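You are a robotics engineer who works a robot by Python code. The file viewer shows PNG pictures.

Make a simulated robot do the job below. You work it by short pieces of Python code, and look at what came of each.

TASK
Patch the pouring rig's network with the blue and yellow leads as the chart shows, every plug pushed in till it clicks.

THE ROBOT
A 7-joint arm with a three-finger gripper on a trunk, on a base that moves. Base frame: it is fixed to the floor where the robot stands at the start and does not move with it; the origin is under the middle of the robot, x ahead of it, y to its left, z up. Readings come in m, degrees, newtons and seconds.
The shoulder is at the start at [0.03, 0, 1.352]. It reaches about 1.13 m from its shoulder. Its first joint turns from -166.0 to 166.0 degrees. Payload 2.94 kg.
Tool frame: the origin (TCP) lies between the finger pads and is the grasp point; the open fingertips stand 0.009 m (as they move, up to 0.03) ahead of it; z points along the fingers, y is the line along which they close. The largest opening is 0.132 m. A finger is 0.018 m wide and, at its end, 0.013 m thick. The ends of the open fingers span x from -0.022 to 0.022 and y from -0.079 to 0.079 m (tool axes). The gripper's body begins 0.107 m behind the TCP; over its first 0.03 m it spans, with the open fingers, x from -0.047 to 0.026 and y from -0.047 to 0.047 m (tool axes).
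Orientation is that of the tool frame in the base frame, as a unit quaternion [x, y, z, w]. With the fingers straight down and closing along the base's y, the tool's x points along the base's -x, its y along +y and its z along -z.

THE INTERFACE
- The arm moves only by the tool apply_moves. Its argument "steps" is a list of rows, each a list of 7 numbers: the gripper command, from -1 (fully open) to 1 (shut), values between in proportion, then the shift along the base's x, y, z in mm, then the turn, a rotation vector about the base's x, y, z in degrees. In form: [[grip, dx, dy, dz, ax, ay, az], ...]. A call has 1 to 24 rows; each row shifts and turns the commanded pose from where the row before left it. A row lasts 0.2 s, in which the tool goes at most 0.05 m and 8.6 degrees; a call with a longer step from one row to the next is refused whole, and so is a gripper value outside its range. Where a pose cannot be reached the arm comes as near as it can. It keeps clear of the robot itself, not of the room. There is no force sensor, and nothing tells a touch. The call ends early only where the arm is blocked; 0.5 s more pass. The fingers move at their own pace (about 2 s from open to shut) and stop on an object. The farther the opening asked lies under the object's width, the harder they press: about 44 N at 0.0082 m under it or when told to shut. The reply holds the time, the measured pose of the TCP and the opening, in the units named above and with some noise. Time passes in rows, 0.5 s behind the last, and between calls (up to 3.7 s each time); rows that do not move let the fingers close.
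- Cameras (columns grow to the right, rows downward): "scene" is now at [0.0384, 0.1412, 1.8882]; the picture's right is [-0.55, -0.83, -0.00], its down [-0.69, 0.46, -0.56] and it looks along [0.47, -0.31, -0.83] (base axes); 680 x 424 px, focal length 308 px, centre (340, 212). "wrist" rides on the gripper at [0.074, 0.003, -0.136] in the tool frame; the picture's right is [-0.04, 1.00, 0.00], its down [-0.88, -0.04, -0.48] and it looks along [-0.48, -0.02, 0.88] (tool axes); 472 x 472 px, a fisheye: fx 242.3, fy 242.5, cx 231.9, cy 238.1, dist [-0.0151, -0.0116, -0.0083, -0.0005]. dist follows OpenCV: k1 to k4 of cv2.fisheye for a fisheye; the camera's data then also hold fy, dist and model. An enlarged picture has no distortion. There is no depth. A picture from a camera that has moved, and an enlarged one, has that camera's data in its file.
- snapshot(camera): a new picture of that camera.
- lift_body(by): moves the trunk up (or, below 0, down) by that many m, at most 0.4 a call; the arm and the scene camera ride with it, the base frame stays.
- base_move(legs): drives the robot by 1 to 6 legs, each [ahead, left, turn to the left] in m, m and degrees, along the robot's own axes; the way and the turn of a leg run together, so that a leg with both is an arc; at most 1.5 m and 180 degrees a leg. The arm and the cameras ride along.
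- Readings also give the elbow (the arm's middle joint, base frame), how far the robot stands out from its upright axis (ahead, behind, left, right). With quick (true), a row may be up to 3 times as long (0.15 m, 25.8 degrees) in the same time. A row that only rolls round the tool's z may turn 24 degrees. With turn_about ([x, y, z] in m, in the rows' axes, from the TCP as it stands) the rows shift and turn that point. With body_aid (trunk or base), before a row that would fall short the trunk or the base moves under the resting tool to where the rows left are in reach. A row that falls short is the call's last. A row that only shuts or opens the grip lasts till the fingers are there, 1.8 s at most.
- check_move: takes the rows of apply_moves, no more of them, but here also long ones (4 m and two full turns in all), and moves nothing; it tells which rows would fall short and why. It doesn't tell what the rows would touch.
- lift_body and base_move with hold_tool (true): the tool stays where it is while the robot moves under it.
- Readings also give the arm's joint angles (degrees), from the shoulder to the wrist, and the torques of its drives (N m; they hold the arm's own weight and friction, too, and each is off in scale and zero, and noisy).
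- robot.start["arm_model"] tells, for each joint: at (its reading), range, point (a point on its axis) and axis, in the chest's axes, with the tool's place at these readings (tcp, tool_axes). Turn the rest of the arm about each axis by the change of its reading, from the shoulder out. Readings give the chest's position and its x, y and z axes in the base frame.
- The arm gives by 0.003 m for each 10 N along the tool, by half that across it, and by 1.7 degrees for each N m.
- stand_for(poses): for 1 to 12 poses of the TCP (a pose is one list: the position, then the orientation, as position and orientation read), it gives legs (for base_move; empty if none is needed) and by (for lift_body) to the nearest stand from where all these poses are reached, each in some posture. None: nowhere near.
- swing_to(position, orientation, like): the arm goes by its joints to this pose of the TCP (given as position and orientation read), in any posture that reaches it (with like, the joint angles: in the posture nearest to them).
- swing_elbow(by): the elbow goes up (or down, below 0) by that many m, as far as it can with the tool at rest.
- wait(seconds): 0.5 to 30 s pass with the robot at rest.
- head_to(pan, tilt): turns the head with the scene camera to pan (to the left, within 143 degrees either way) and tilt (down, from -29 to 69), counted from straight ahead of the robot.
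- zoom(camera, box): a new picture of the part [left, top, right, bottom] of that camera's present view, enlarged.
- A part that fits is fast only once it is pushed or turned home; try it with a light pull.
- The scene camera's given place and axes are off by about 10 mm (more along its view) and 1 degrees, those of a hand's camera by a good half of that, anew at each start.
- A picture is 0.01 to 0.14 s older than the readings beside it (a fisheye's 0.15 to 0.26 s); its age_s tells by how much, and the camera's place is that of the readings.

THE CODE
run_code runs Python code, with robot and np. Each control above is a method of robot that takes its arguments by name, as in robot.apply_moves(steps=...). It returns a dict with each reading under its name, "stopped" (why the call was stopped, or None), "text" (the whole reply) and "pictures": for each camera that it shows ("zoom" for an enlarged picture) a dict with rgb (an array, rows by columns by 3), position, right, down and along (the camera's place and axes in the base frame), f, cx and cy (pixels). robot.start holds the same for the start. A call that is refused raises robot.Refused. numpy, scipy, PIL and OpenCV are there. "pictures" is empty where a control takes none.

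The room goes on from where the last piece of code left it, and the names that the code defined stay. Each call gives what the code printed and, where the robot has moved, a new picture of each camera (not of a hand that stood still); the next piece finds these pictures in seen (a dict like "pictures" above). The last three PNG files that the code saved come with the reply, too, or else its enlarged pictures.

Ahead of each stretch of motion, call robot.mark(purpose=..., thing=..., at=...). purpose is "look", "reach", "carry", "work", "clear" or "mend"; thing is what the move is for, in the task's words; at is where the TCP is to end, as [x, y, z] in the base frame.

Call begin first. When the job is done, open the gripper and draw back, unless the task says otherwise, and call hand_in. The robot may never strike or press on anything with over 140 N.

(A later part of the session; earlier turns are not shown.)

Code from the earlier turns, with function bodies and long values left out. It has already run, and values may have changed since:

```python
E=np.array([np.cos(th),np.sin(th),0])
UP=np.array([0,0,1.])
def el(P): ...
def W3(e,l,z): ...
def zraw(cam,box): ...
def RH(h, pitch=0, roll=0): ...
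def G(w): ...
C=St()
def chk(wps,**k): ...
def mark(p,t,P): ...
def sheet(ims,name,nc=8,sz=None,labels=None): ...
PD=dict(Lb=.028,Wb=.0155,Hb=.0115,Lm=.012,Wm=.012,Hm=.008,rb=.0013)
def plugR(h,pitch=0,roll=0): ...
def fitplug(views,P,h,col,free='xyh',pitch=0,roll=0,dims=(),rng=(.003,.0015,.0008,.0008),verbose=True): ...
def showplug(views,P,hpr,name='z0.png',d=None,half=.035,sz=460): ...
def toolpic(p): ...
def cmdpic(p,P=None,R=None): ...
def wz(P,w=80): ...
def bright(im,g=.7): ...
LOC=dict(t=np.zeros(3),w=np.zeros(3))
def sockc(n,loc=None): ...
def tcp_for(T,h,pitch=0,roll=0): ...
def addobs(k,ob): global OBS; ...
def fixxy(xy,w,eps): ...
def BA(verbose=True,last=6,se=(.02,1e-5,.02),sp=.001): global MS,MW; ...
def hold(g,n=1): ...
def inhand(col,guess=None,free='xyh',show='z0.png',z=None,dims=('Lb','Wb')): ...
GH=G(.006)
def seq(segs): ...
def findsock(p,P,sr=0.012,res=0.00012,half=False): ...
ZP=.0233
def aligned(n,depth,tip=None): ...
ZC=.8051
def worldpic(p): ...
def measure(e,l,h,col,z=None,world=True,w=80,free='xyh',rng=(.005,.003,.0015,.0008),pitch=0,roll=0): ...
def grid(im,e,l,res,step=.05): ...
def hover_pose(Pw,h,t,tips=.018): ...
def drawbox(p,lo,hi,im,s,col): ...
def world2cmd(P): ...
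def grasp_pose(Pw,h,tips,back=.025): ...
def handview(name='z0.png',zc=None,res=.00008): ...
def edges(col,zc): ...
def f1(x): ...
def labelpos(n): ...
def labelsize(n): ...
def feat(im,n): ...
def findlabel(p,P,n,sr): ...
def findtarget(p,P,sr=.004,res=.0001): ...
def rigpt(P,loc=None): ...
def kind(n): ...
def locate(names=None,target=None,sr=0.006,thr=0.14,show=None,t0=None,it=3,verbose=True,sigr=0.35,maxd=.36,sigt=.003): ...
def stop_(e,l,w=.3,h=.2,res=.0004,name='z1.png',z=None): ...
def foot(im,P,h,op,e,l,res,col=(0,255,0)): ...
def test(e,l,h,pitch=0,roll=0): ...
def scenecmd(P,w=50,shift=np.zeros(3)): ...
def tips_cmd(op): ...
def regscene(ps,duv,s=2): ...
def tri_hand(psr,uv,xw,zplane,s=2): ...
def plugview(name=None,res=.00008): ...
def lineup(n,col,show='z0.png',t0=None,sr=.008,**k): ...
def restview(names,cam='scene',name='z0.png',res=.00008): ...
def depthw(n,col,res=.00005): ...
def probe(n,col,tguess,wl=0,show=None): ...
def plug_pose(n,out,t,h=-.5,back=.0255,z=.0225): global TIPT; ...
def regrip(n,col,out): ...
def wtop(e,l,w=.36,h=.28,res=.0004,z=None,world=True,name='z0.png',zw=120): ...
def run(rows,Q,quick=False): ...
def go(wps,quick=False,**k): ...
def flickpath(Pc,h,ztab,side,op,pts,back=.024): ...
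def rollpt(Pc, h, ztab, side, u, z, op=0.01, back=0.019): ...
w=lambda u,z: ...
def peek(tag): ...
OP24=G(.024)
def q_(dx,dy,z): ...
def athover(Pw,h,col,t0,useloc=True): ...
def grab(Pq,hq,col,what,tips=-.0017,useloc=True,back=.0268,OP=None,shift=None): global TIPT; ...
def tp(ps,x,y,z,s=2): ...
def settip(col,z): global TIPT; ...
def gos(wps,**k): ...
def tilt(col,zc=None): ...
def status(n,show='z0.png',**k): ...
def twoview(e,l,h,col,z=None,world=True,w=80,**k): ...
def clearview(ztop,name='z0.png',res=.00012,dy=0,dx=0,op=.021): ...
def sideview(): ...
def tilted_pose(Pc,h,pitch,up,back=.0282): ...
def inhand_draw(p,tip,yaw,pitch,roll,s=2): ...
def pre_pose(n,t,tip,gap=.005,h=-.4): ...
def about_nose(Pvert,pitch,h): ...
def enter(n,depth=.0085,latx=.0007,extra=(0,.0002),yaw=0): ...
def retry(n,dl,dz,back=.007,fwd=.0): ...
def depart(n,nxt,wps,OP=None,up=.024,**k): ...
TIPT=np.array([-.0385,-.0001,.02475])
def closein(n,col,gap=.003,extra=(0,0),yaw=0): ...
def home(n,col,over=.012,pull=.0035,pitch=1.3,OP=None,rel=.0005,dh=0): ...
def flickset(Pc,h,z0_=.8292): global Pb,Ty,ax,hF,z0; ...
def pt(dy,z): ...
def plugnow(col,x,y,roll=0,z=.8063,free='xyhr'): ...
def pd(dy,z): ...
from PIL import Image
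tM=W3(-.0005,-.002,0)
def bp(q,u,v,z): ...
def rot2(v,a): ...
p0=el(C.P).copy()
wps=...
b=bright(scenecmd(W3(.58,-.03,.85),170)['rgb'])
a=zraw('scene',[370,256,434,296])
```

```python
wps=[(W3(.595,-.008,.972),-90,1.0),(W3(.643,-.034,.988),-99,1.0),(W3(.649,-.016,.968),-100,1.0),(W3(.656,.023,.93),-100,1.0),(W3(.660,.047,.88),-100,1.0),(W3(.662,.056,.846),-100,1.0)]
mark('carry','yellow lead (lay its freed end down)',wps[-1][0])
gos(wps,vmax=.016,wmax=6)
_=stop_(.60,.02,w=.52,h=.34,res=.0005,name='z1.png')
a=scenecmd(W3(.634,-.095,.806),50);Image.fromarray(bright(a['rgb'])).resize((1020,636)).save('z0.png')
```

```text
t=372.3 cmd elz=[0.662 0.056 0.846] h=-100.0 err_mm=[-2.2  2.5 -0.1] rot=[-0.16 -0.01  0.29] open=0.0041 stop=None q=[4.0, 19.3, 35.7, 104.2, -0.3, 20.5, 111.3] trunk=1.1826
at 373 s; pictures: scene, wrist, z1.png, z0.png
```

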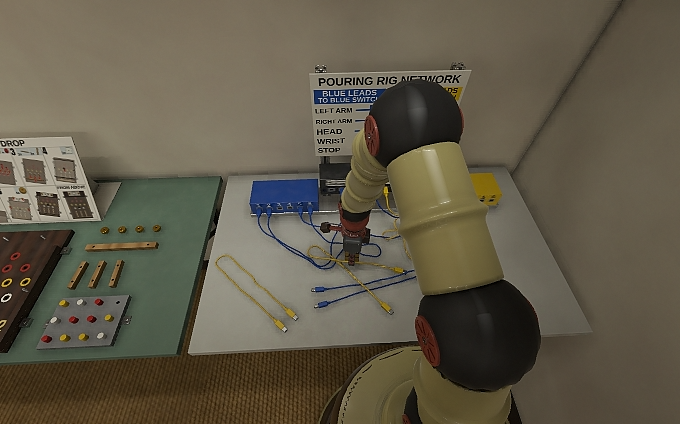

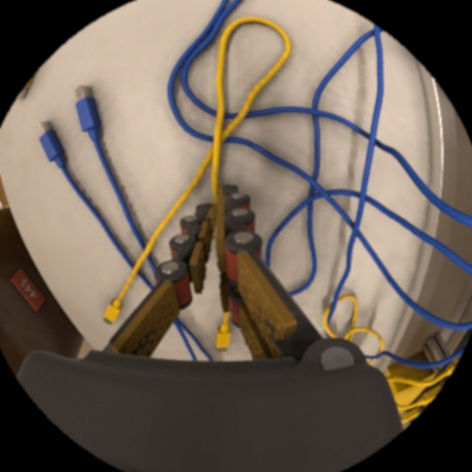

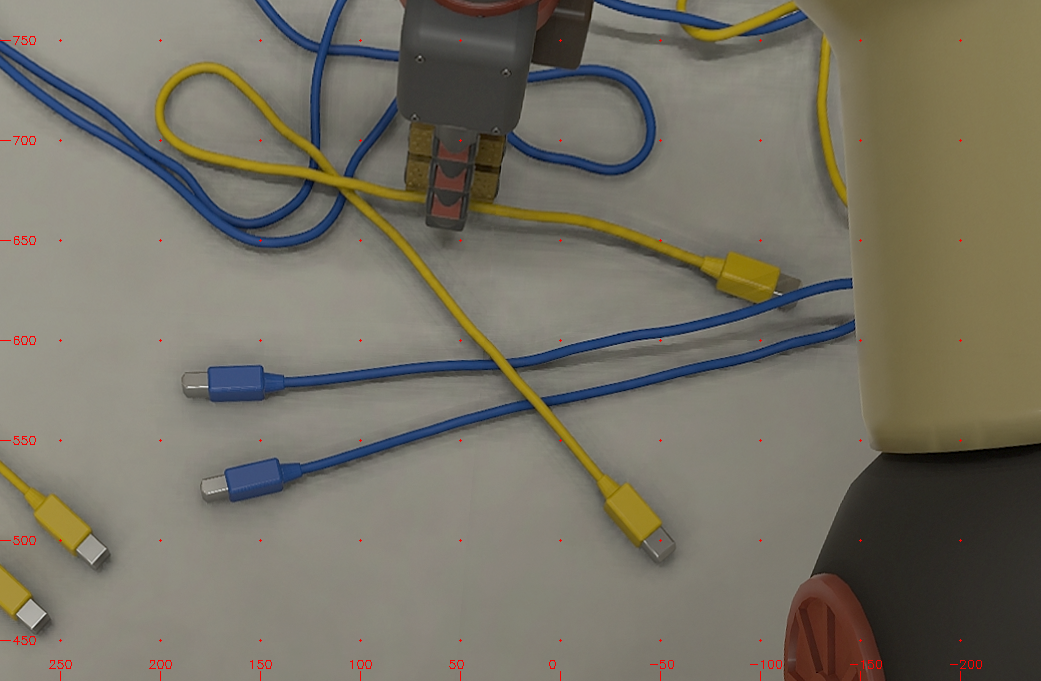

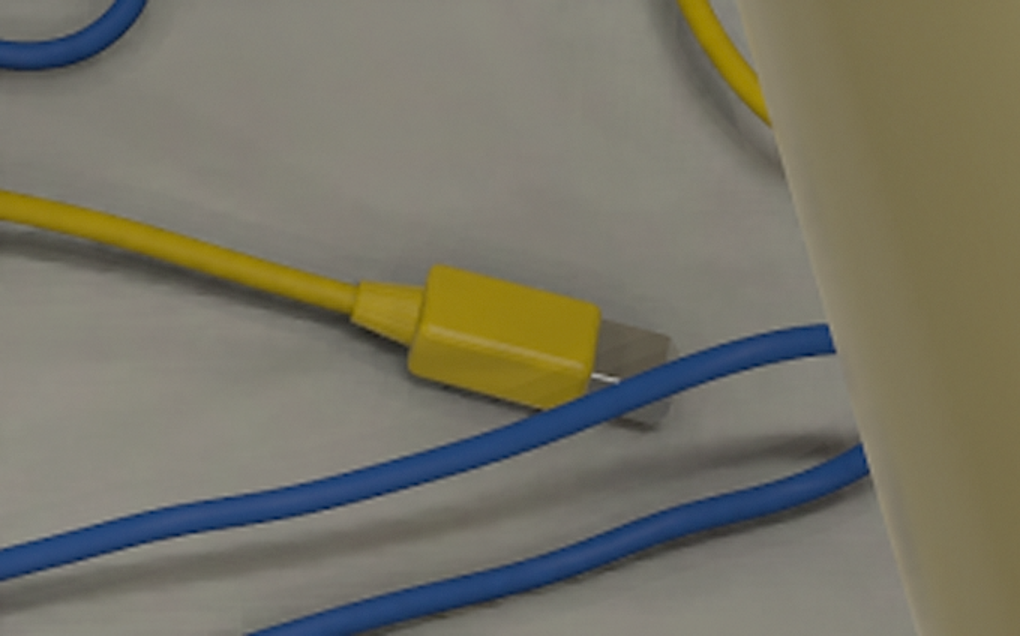

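```python
OP22=G(.022)
Pw=W3(.628,-.107,ZC);hA=-106
hv=hover_pose(Pw,hA,tM,tips=.019);print(el(hv))
Pr=C.P-UP*.007
mark('clear','yellow lead (strand)',Pr)
seq([('go',[(Pr,C.h,1.0)],dict(vmax=.008)),('grip',G(.014))])
mark('reach','yellow lead plug',hv)
gos([(Pr+UP*.014+W3(0,-.012,0),-100,OP22),(hv+UP*.008+W3(.012,.04,0),-104,OP22),(hv,hA,OP22)],vmax=.025)
Pq,hq=athover(Pw,hA,'y',tM,useloc=False)
clearview(.815,name='z1.png',op=.022);
_=stop_(.60,.02,w=.52,h=.34,res=.0005,name='z2.png')
```

```text
[ 0.6352 -0.0823  0.8474]
t=374.0 cmd elz=[0.662 0.056 0.839] h=-100.0 err_mm=[-0.6  3.1 -0.2] rot=[-0.16 -0.01  0.29] open=0.0139 stop=None q=[4.0, 20.0, 36.1, 103.8, -0.4, 19.9, 111.4] trunk=1.1826
t=376.0 cmd elz=[ 0.6352 -0.0823  0.8474] h=-106.0 err_mm=[-0.6  2.6  0.1] rot=[ 0.16 -0.    0.02] open=0.022 stop=None q=[21.5, 16.0, 37.5, 108.4, 0.4, 18.0, 99.1] trunk=1.1814
plug elz [ 627.2 -109.4  805.1] h,p,r [-98.3   0.    0. ] {} n [86] inl 67
plug in tool [-30.3  -0.1  42.3]
at 377 s; pictures: scene, wrist, z0.png, z1.png, z2.png
```

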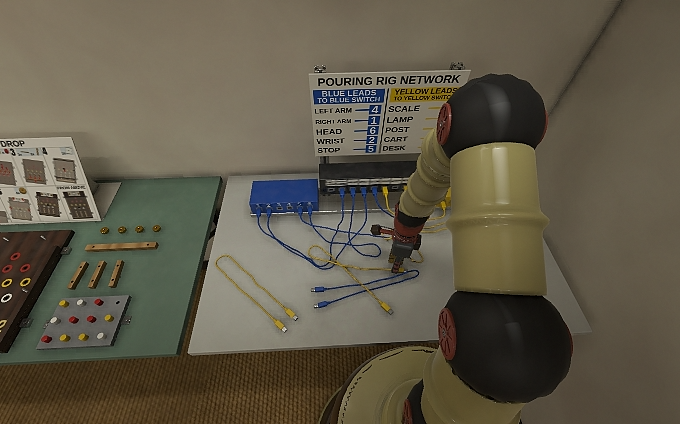

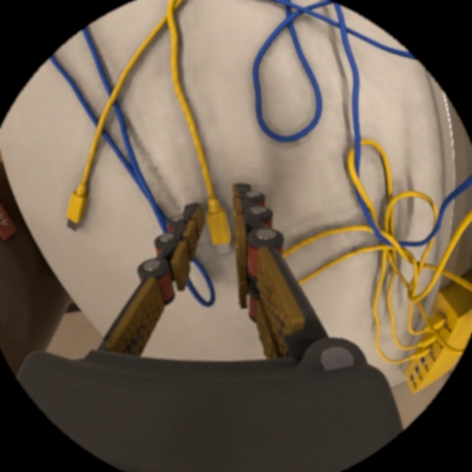

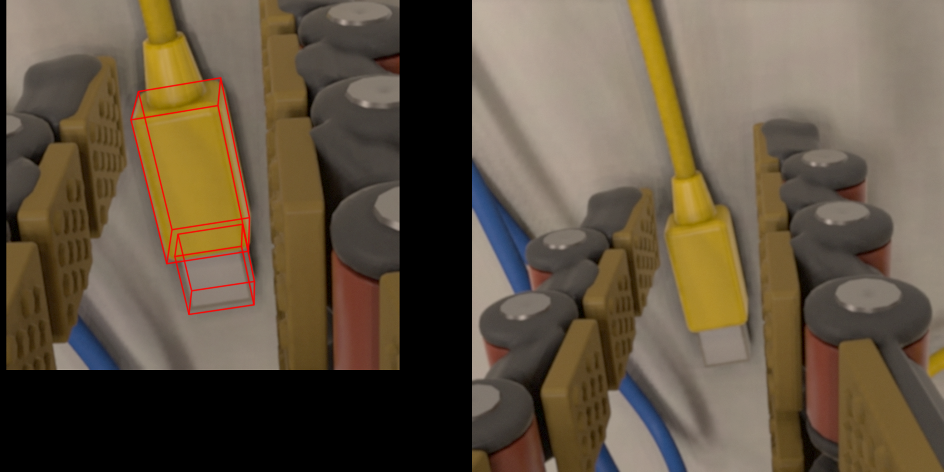

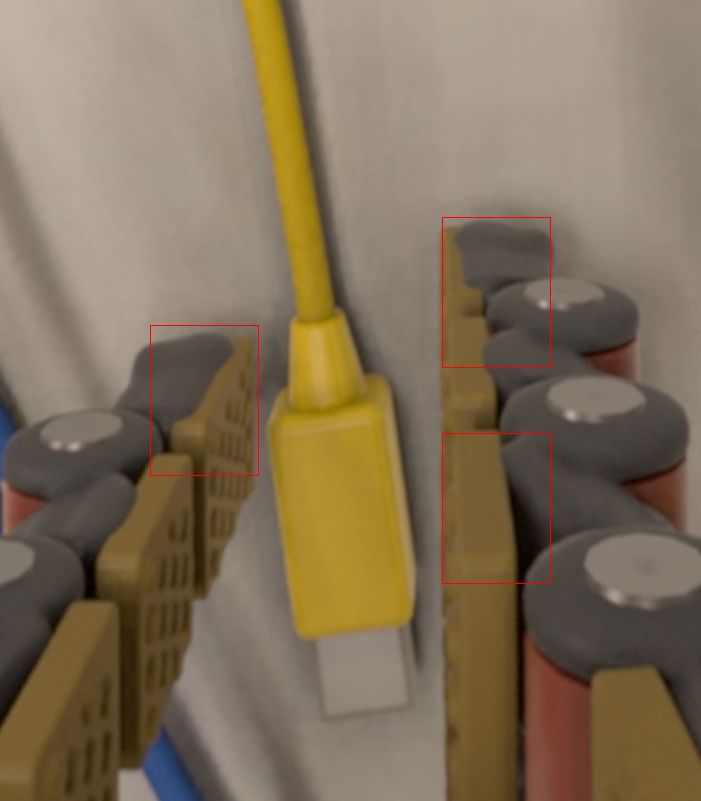

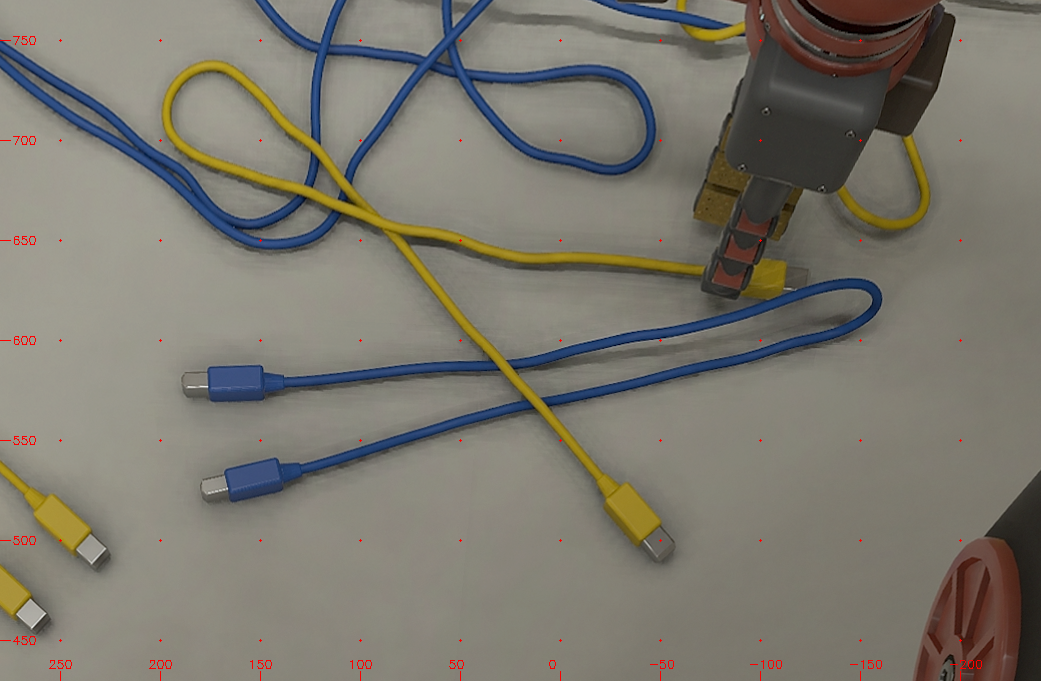

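```python
im=grab(Pq,hq,'y','yellow lead plug',tips=0,useloc=False,back=.0282,OP=OP22)
settip('y',ZP+.0001);tilt('y')
c=zraw('wrist',[45,160,115,230]);Image.fromarray(bright(c['rgb'])).resize((700,700)).save('z2.png')
```

```text
t=378.9 cmd elz=[ 0.6308 -0.0834  0.8284] h=-98.3 err_mm=[-1.6  1.8  0.8] rot=[ 0.07  0.25 -0.1 ] open=0.015 stop=None q=[21.8, 17.7, 38.8, 107.6, 0.3, 15.9, 91.5] trunk=1.1814
[0.21, -21.63, -18.25, -5.22, 0.02, 0.06, 0.06]
held: front x -27.44  side y -7.25 -7.23  nose end x -37.94 nose side y -5.10
TIPT [-39.0434  -0.4     23.4   ]
held: front x -27.44  side y -7.26 -7.23  nose end x -37.94 nose side y -5.10
TIPT [-39.04  -0.27  23.4 ]
in hand: yaw -0.1  front slope -0.7  roll -1.2
at 379 s; pictures: scene, wrist, z1.png, z2.png
```

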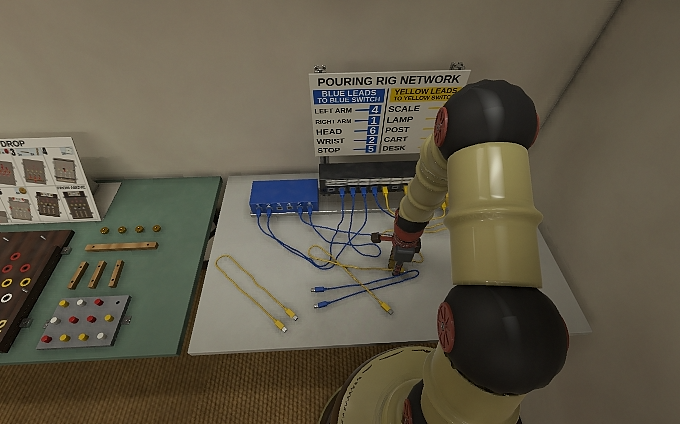

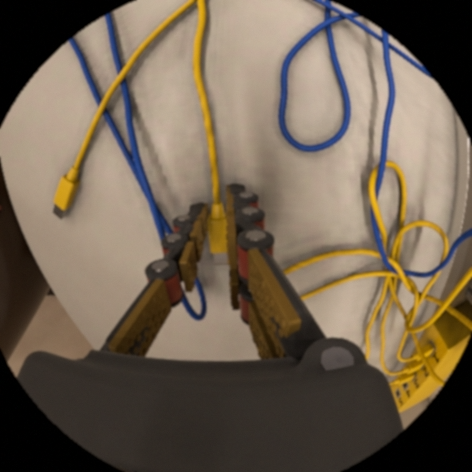

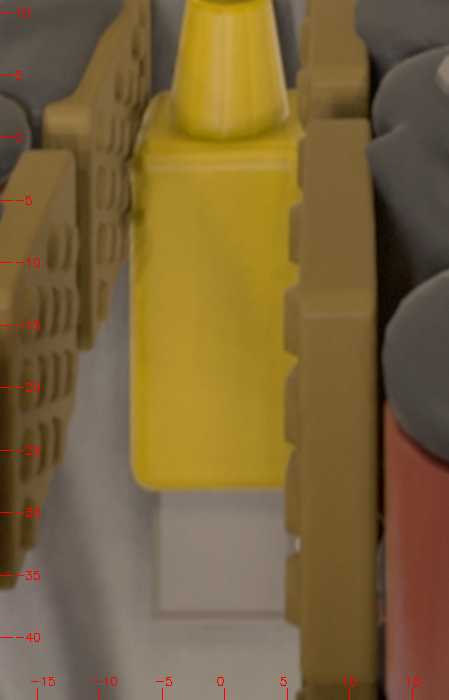

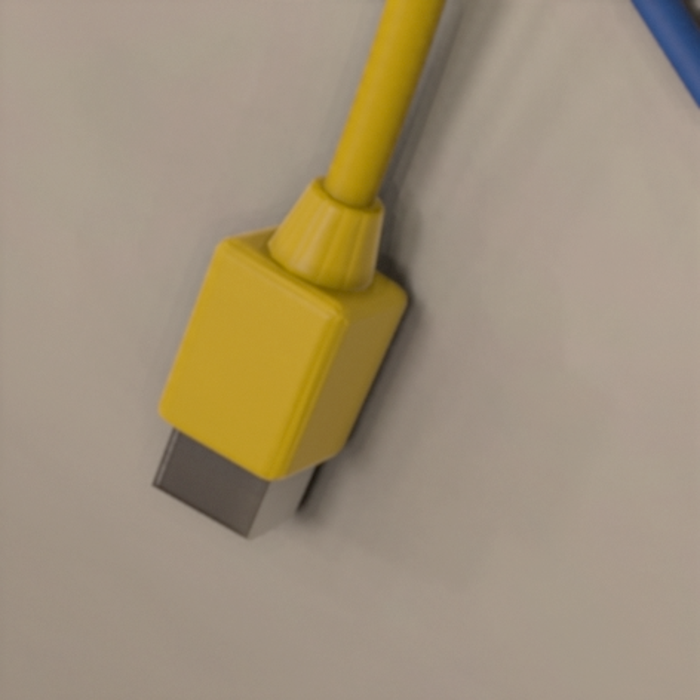

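```python
n='y5';t0=W3(-.0052,-.0020,-.0003)
pre=pre_pose(n,t0,TIPT);print(el(pre))
wps=[(W3(.640,-.082,.868),-96,GH),(W3(.688,-.105,.95),-86,GH),(W3(.712,-.25,.94),-72,GH),(W3(.742,-.39,.895),-36,GH),(pre-E*.028,-4,GH),(pre,-.4,GH)]
chk(wps,vmax=.028)
mark('carry','yellow lead plug to y5',pre)
gos(wps,vmax=.028)
im=lineup(n,'y',t0=t0);tilt('y')
```

```text
[ 0.8235 -0.4345  0.8705]
22 rows: every row is in reach
t=384.5 cmd elz=[ 0.8235 -0.4345  0.8705] h=-0.4 err_mm=[-0.4  1.3 -0.1] rot=[-0.2  -0.26 -0.03] open=0.015 stop=None q=[47.9, 48.9, 18.4, 62.8, 0.1, 49.4, -32.4] trunk=1.1814
locate t [-6.42 -2.87 -0.67] w [ 0.07  0.08 -0.22] sd [0.3  0.22 0.44] l:y1=0.05 l:y2=0.02 l:y3=0.03 m:y5=0.04 l:y5=0.08
held: front x -27.55  side y -7.45 -7.30  nose end x -39.20 nose side y -6.15
socket in tool [-42.81  -1.28  23.83]  miss (ahead, left, up) mm [ 3.76 -1.03 -0.43]
in hand: yaw -1.4  front slope -0.3  roll -2.6
at 385 s; pictures: scene, wrist, z2.png, z0.png
```

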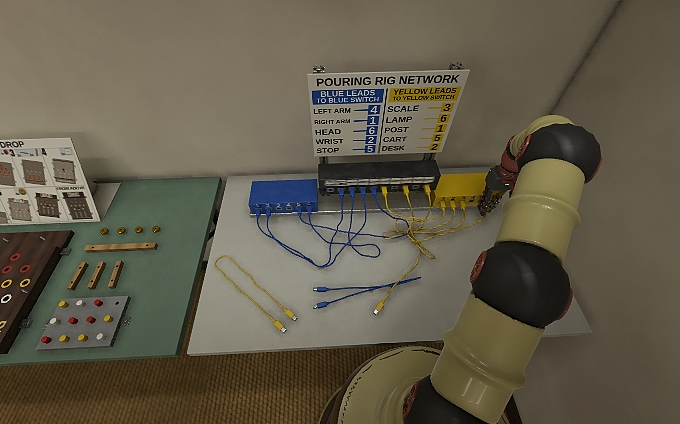

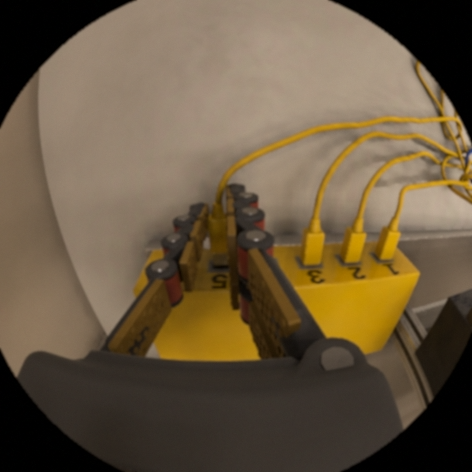

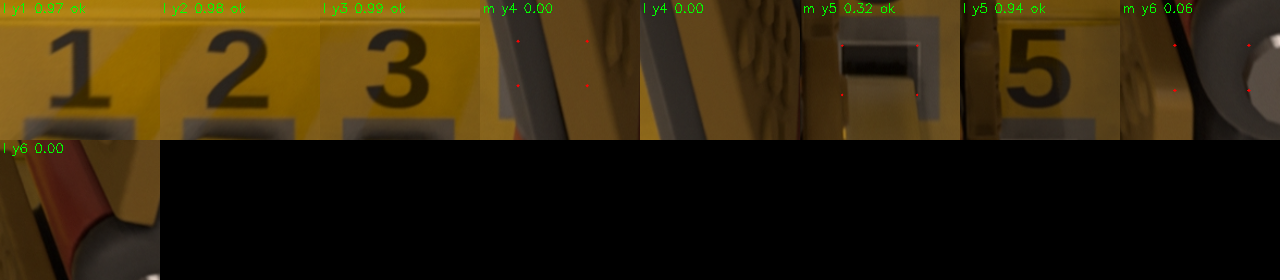

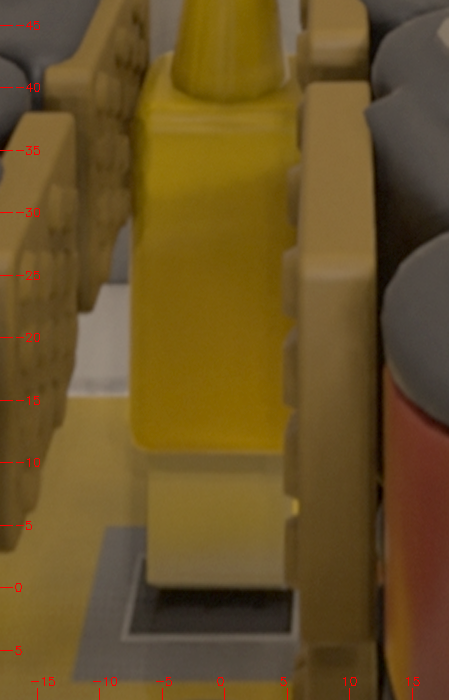

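```python
d,_=enter(n,yaw=-1.0,extra=(.0003,.0005))
if d>2.8: print(home(n,'y'))
```

```text
t=386.4 cmd elz=[ 0.8357 -0.4364  0.8706] h=0.5 err_mm=[-3.5  1.8  0.3] rot=[0.2  0.26 0.07] open=0.0151 stop=None q=[47.6, 51.1, 17.2, 60.2, 0.1, 51.5, -33.1] trunk=1.1815
[-1.2, -37.39, -28.34, -14.92, 0.29, -2.19, 0.1]
t [-2.8 -3.4 -0.7] sd [0.44 0.2  0.65] nose depth 4.78  socket left -0.44 up -0.31
t=387.6 cmd elz=[ 0.8495 -0.4363  0.8699] h=0.5 err_mm=[-11.4   1.6  -0.1] rot=[0.46 1.25 0.19] open=0.0151 stop=None q=[47.3, 52.7, 16.5, 58.4, 0.3, 52.7, -33.1] trunk=1.1822
t [ 4.9 -3.1 -0.4] sd [0.48 0.17 0.8 ] nose depth 11.04  socket left -0.36 up 0.00
   force ~23.5 N  j4 -21.6 j5 2.46  body front -0.03 mm  pitch 0.26
t=388.5 cmd elz=[ 0.8345 -0.4362  0.8706] h=0.5 err_mm=[ 3.4  1.7 -1. ] rot=[-0.13  0.1   0.18] open=0.0151 stop=None q=[47.4, 51.3, 17.2, 59.8, -0.1, 51.4, -33.0] trunk=1.1815
t [-10.3  -3.    0.5] sd [0.47 0.21 1.01] nose depth 11.20  socket left -0.37 up 0.56
   force ~-0.2 N  j4 -12.4 j5 -0.36  body front 0.03 mm  pitch 0.23
t=389.7 cmd elz=[ 0.8385 -0.4362  0.8706] h=0.5 err_mm=[-0.7  1.4  1. ] rot=[-0.02  0.11  0.18] open=0.021 stop=None q=[47.3, 51.3, 17.1, 59.8, 0.0, 51.5, -32.9] trunk=1.1816
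t [-6.5 -2.5 -0.9] sd [0.46 0.19 0.96] nose depth 11.41  socket left 0.37 up -0.68
   force ~0.2 N  j4 -11.3 j5 0.09  body front 0.01 mm  pitch 0.08
True
at 390 s; pictures: scene, wrist, z0.png
```

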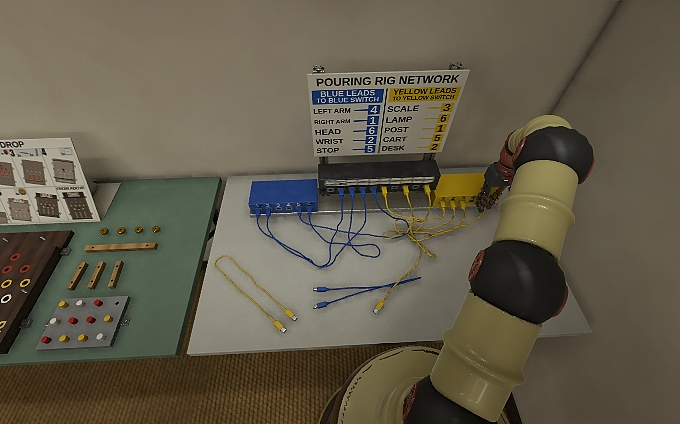

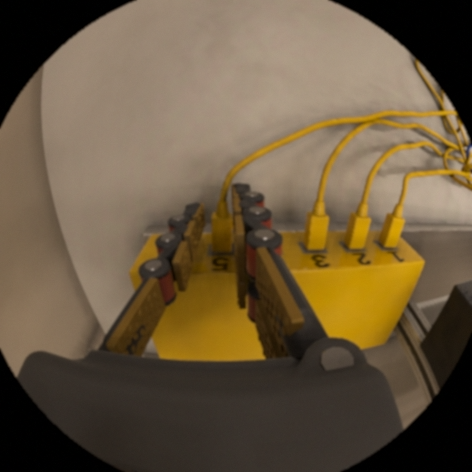

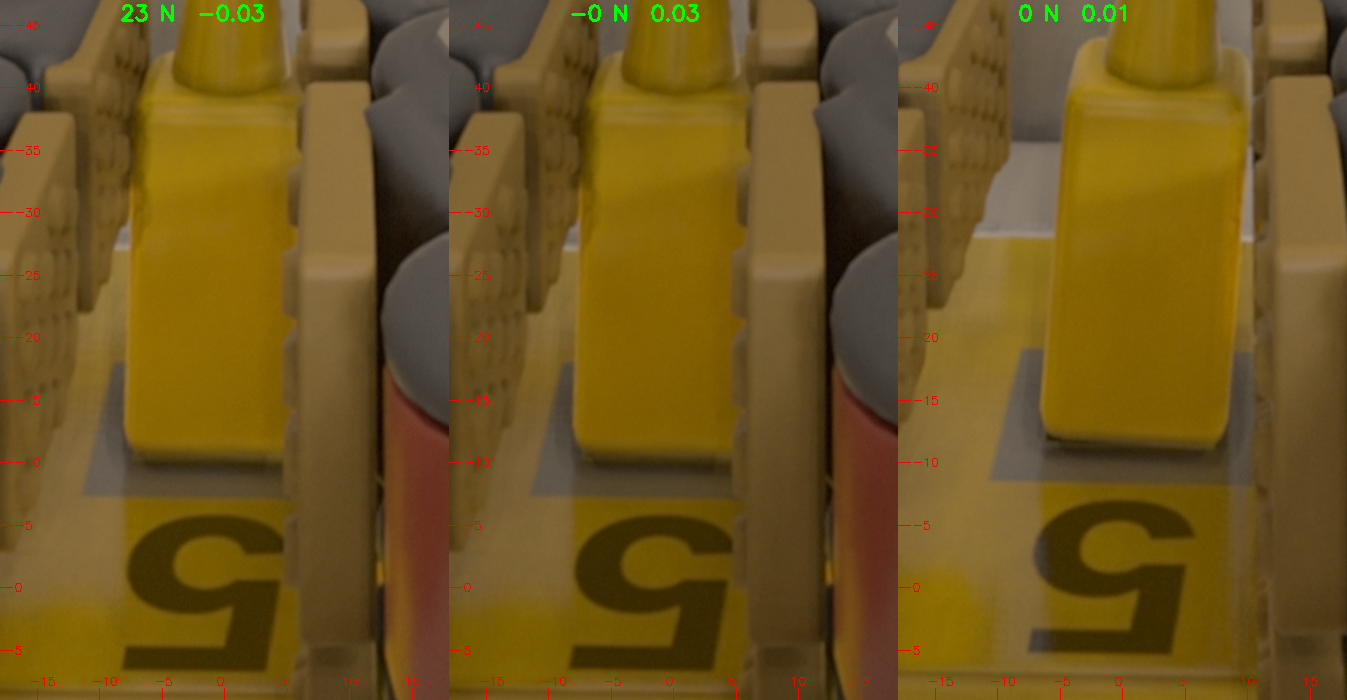

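```python
_=stop_(.66,-.10,w=.62,h=.46,res=.0005,name='z0.png')
ims=[bright(scenecmd(W3(e_,l_,.806),45)['rgb']) for e_,l_ in((.505,.01),(.555,.16),(.69,-.18),(.78,-.19))]
sheet(ims[:2],'z1.png');sheet(ims[2:],'z2.png')
```

```text
at 390 s; pictures: z0.png, z1.png, z2.png
```

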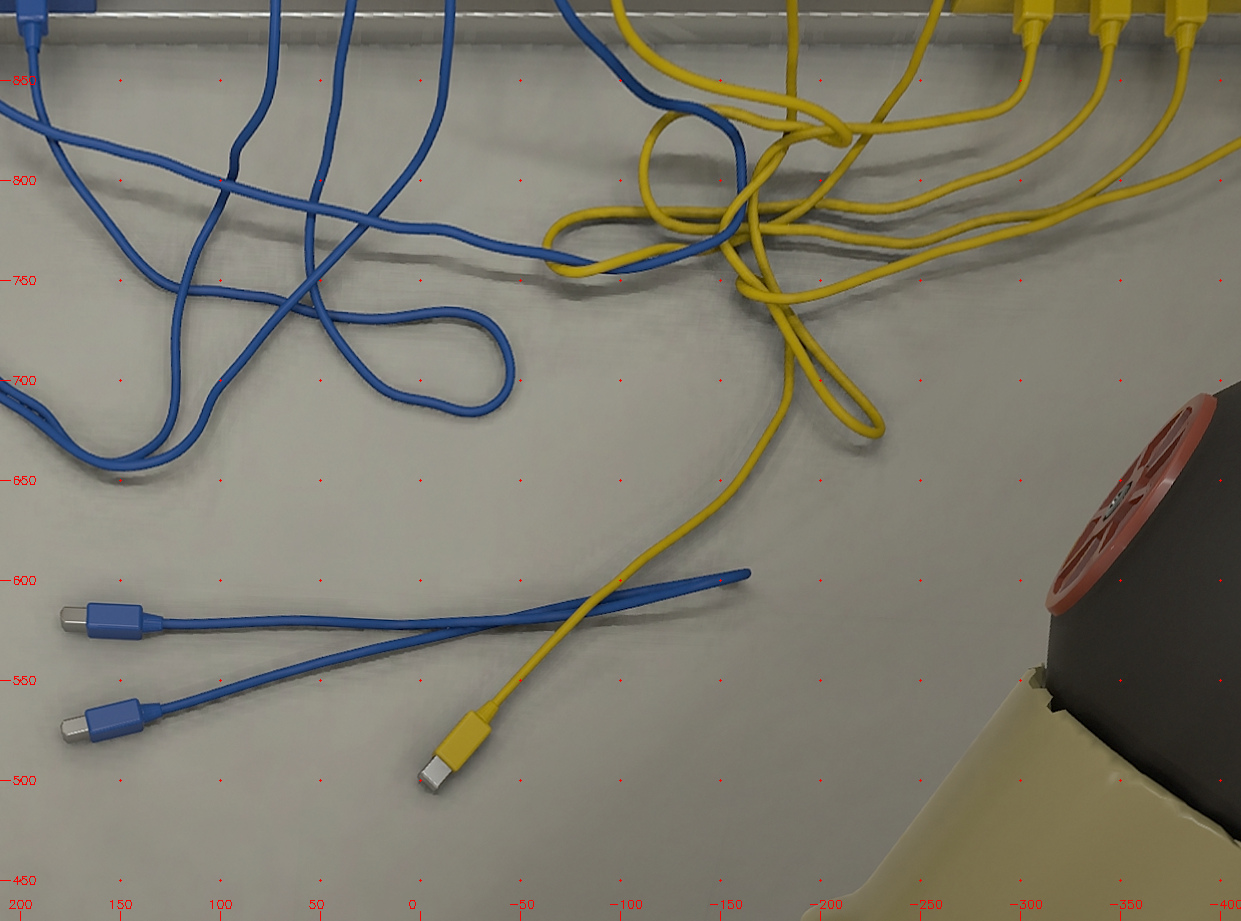

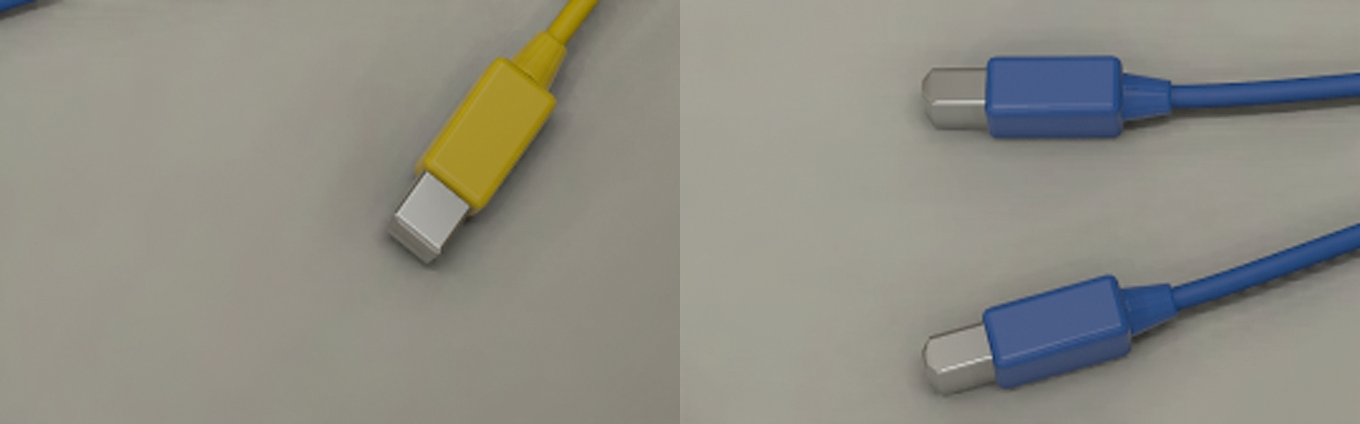

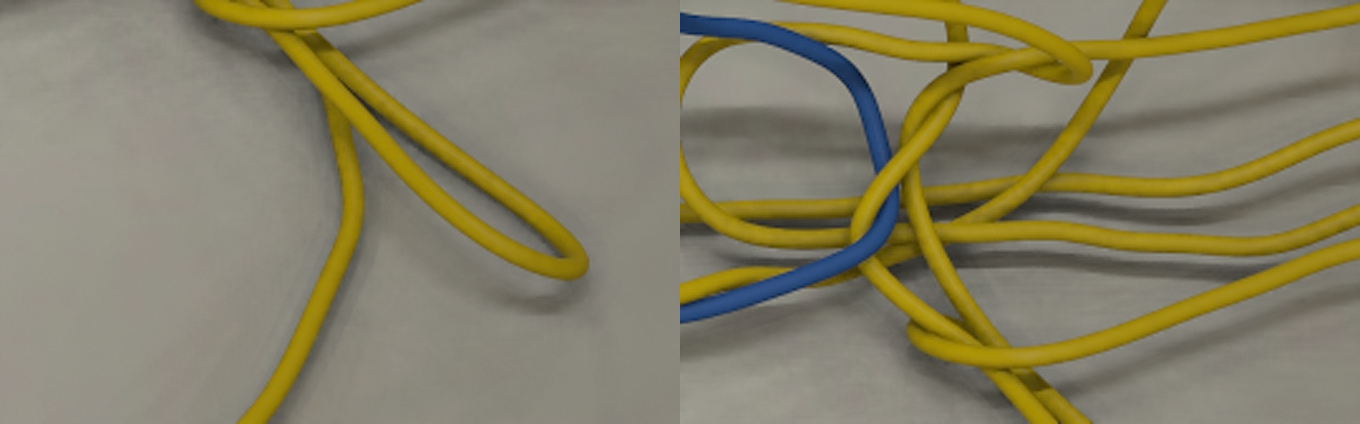

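```python
Pw=W3(.511,-.014,ZC);hA=137
hv=hover_pose(Pw,hA,tM,tips=.020);print(el(hv))
wps=[(W3(.785,-.41,.92),18,OP24),(W3(.66,-.23,.925),75,OP24),(hv+UP*.022+W3(.012,-.018,0),hA-10,OP24),(hv,hA,OP24)]
chk([(C.P+UP*.024,C.h,C.g)]+wps)
depart(n,'yellow lead, other plug',wps,wmax=8.4)
Pq,hq=athover(Pw,hA,'y',tM,useloc=False)
clearview(.8175,name='z1.png');
```

```text
[ 0.5308 -0.035   0.8484]
19 rows: every row is in reach
t=394.3 cmd elz=[ 0.5308 -0.035   0.8484] h=137.0 err_mm=[0.2 2.1 0.8] rot=[0.42 0.25 0.05] open=0.0238 stop=None q=[15.6, 4.7, 45.2, 120.0, 2.3, 10.1, -139.7] trunk=1.1821
plug elz [508.1  -9.6 805.1] h,p,r [139.1   0.    0. ] {} n [74] inl 62
plug in tool [-32.9  -1.2  43.3]
at 395 s; pictures: scene, wrist, z0.png, z1.png
```

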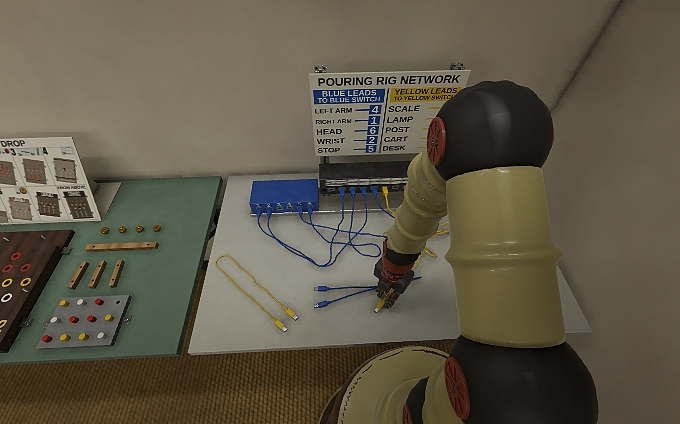

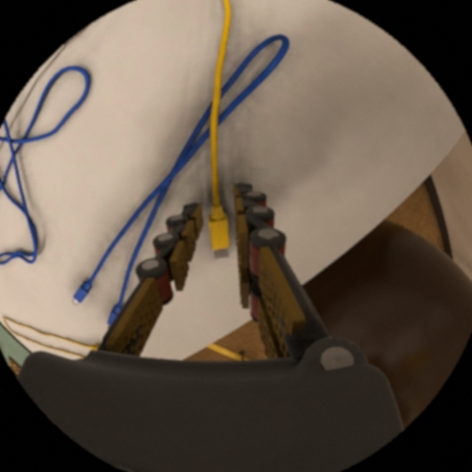

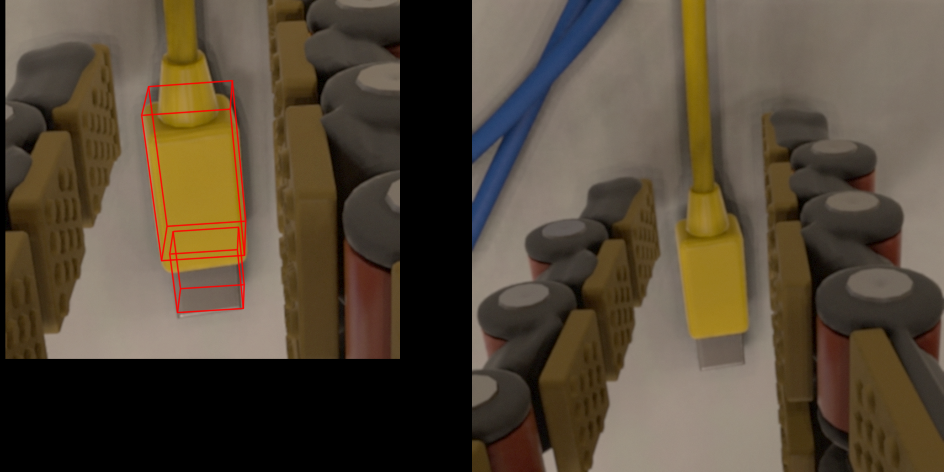

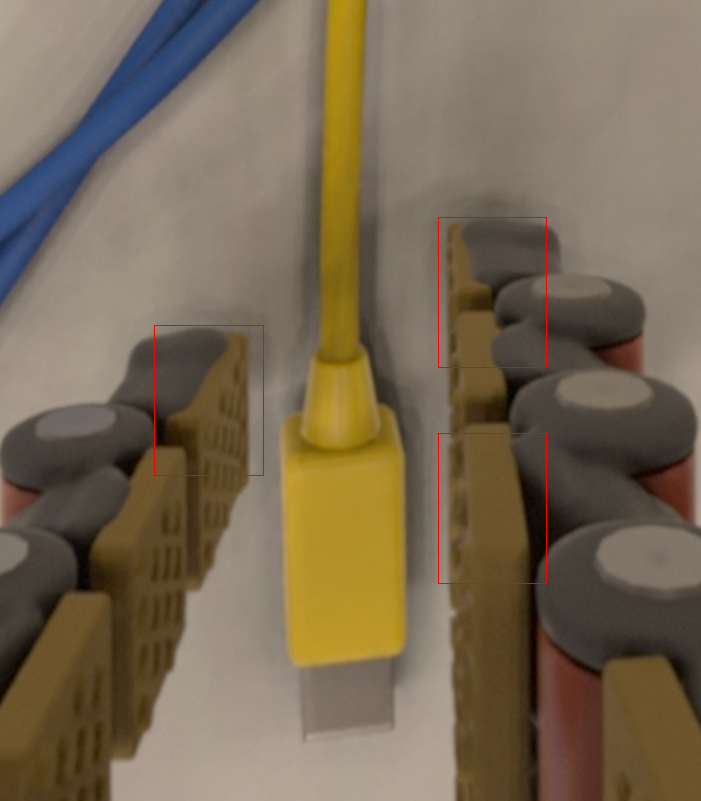

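```python
P_=Pq-plugR(hq[0])[:,0]*-.0015
p=worldpic(wz(Pq-plugR(hq[0])[:,0]*.01+LOC['t'],70))
ims=[]
for fr in ('xyh','xyhp','xyzhp'):
    Pq2,hq2,_=fitplug([p],P_,hq[0],'y',free=fr,rng=(.003,.0015,.0008));ims.append(showplug([p],Pq2,hq2,None,sz=440)[0])
sheet(ims,'z0.png')
Image.fromarray(bright(scenecmd(Pq,40)['rgb'])).save('z1.png')
```

```text
plug elz [506.2  -7.9 805.1] h,p,r [138.9   0.    0. ] {} n [101] inl 70
plug elz [506.   -7.7 805.1] h,p,r [139.1   1.6   0. ] {} n [100] inl 71
plug elz [506.6  -8.7 808.2] h,p,r [139.9   9.3   0. ] {} n [104] inl 76
at 395 s; pictures: z0.png, z1.png
```

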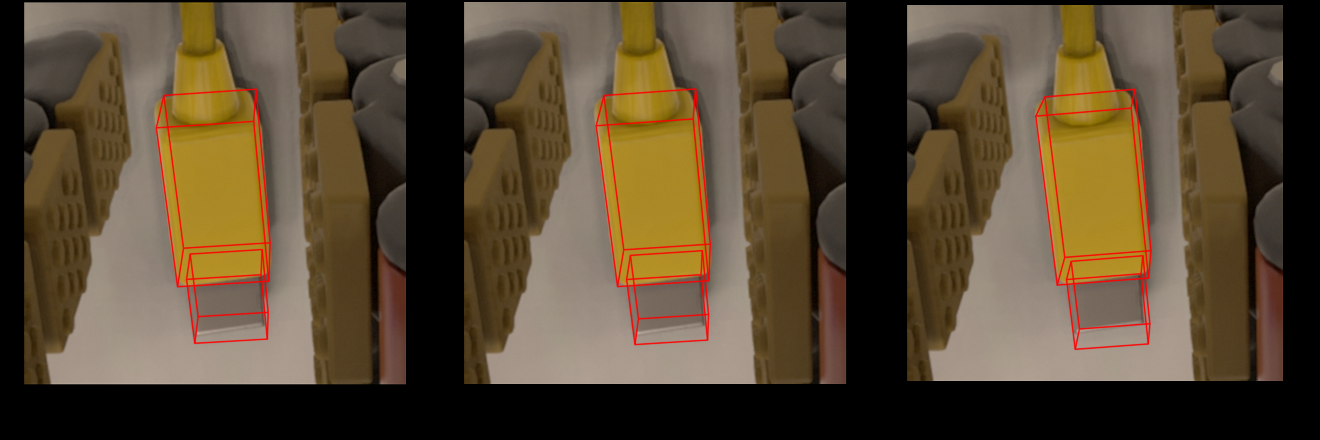

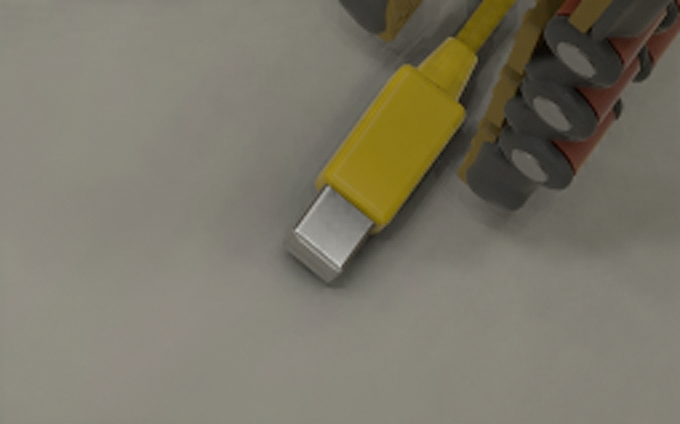

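```python
print(PD)
print('nose dir for pitch +10',el(plugR(0,10,0)[:,0]),' tool -x for pitch +10',el(-RH(0,10,0)[:,0]))
for p0_ in (0,8,-8):
    Pq2,hq2,ims=twoview(.506,-.008,139,'y',pitch=p0_)
sheet(ims,'z0.png')
```

```text
{'Lb': 0.027, 'Wb': 0.0142, 'Hb': 0.0122, 'Lm': 0.012, 'Wm': 0.0117, 'Hm': 0.008, 'rb': 0.0013}
nose dir for pitch +10 [ 0.9848 -0.      0.1736]  tool -x for pitch +10 [ 0.9848 -0.      0.1736]
plug elz [506.3  -7.9 805.1] h,p,r [138.6  -1.6  -0.6] {} n [100, 83] inl 152
plug elz [505.7  -7.4 805.1] h,p,r [139.5   6.   -0.1] {} n [101, 83] inl 146
plug elz [507.3  -8.9 805.1] h,p,r [136.6 -19.   -2.1] {} n [96, 107] inl 179
at 395 s; pictures: z0.png
```

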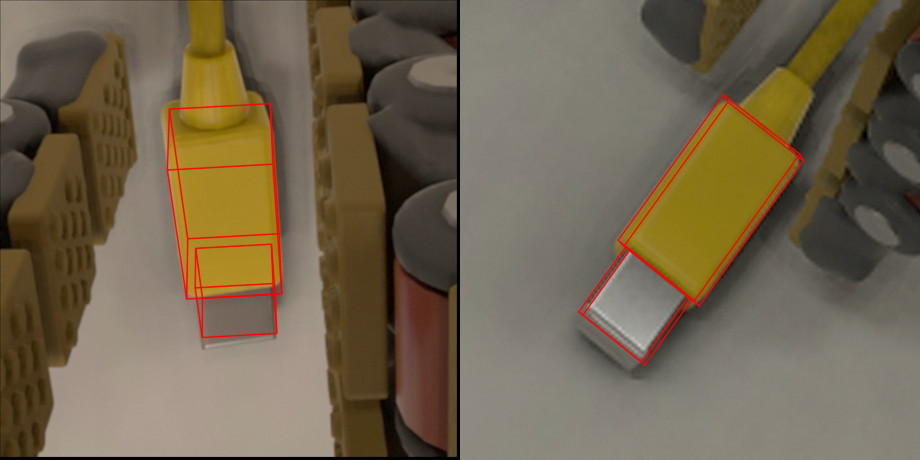

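```python
Pq=W3(.5063,-.0079,ZC);hq=np.array([138.8,0,0])
im=grab(Pq,hq,'y','yellow lead, other plug',tips=0,useloc=False,back=.0282,OP=OP24)
settip('y',ZP+.0001);tilt('y')
_=sideview()
```

```text
t=397.5 cmd elz=[ 0.527  -0.0285  0.8284] h=138.8 err_mm=[0.2 1.8 0.4] rot=[ 0.22 -0.05 -0.06] open=0.0146 stop=None q=[14.3, 8.6, 44.6, 120.4, 2.3, 6.2, -140.4] trunk=1.1821
[0.14, -16.36, -15.76, -2.83, -0.05, 0.07, 0.06]
held: front x -28.24  side y -7.29 -7.38  nose end x -38.39 nose side y -5.85
TIPT [-39.8397  -0.4     23.4   ]
held: front x -28.24  side y -7.29 -7.38  nose end x -38.44 nose side y -5.85
TIPT [-39.84  -0.32  23.4 ]
in hand: yaw 0.8  front slope -0.8  roll 0.1
finger pad corners front [659.  574.7] [680.3 590.4] rear [908.9 227.9]  thumb front [610.9 375.8] [590.  360.5] thumb rear [709.  241.9] [688.2 226.8]
21.0 nose top at body +y [620.6 563.2] -y [517.3 486.8] nose top end +y [556.8 651.2] -y [453.3 574.1] body rear top -y [668.9 257.3] +y [789.4 344.5]
23.0 nose top at body +y [610.9 581. ] -y [507.7 504.7] nose top end +y [547.2 669.1] -y [443.8 591.9] body rear top -y [659.3 275.2] +y [779.7 362.4]
25.0 nose top at body +y [601.2 598.9] -y [498.2 522.5] nose top end +y [537.5 686.9] -y [434.3 609.8] body rear top -y [649.8 293. ] +y [769.9 380.2]
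at 398 s; pictures: scene, wrist, z1.png, z0.png
```

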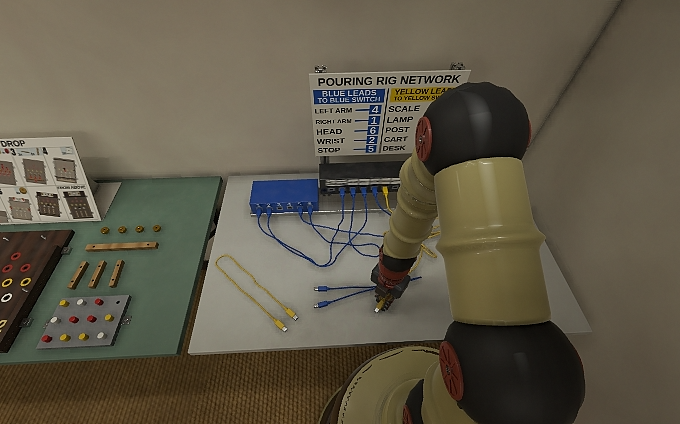

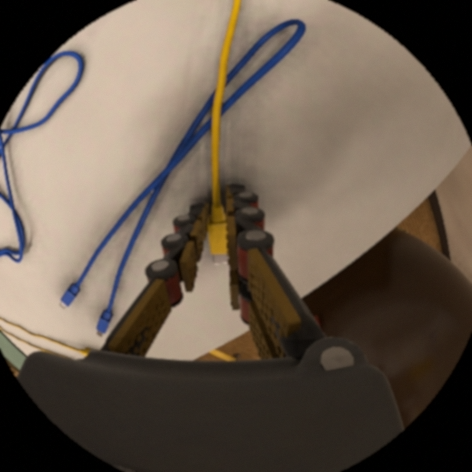

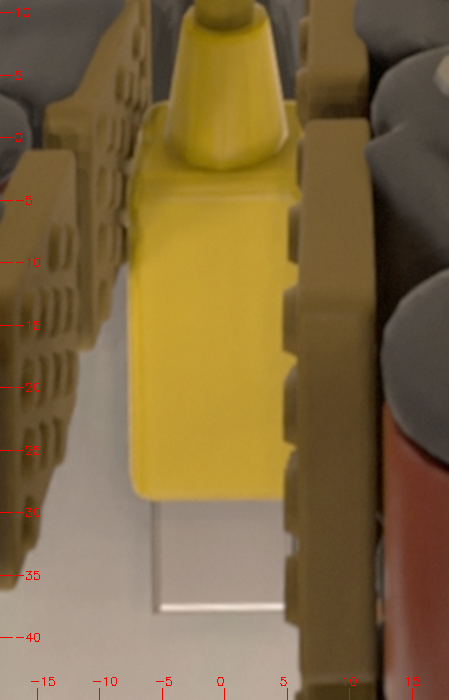

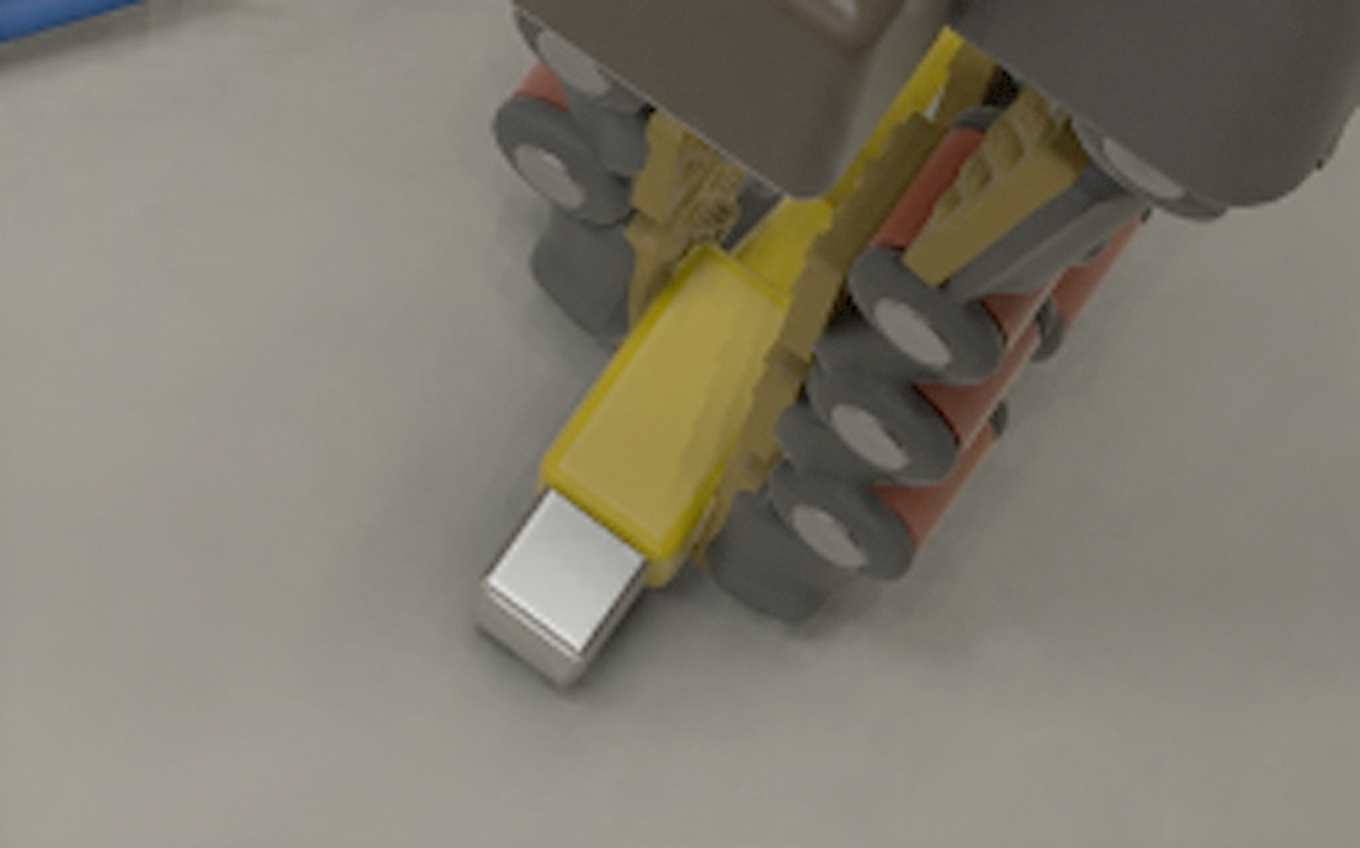

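```python
PB=7.5;RB=0
TIPT=np.array([-.03895,-.00032,.0249])
n='CART';t0=W3(-.0028,-.003,-.0005)
pre=pre_pose(n,t0,TIPT);print(el(pre))
wps=[(W3(.533,-.033,.865),134,GH,0,0),(W3(.575,-.06,.935),100,GH,2,0),(W3(.655,-.115,.972),48,GH,5,0),(W3(.735,-.168,.968),8,GH,PB,0),(pre-E*.028,.5,GH,PB,0),(pre,-.4,GH,PB,0)]
chk(wps,vmax=.028)
mark('carry','yellow lead plug to CART',pre)
gos(wps,vmax=.028)
im=lineup(n,'y',t0=t0);handview('z1.png',zc=.0234);edges('y',.0234)
```

```text
[ 0.823  -0.1774  0.9565]
22 rows: every row is in reach
t=403.1 cmd elz=[ 0.823  -0.1774  0.9565] h=-0.4 err_mm=[-0.4  3.4 -0.3] rot=[-0.33 -0.29  0.03] open=0.0146 stop=None q=[28.6, 25.5, 22.6, 89.7, 2.7, 34.3, -15.3] trunk=1.183
locate t [-3.22 -2.51  0.47] w [-0.11  0.37 -0.43] sd [0.25 0.2  0.27] l:WRIS=0.18 l:STOP=0.05 l:SCAL=0.17 m:LAMP=0.07 l:LAMP=0.33 m:CART=1.31 l:y1=0.18 l:y2=0.18 l:y3=0.03 m:y4=0.00 l:y4=0.07
socket in tool [-43.47  -0.21  24.85]  miss (ahead, left, up) mm [4.47 0.08 0.64]
held: front x -28.18  side y -7.33 -7.37  nose end x -38.43 nose side y -5.65
at 404 s; pictures: scene, wrist, z2.png, z0.png, z1.png
```

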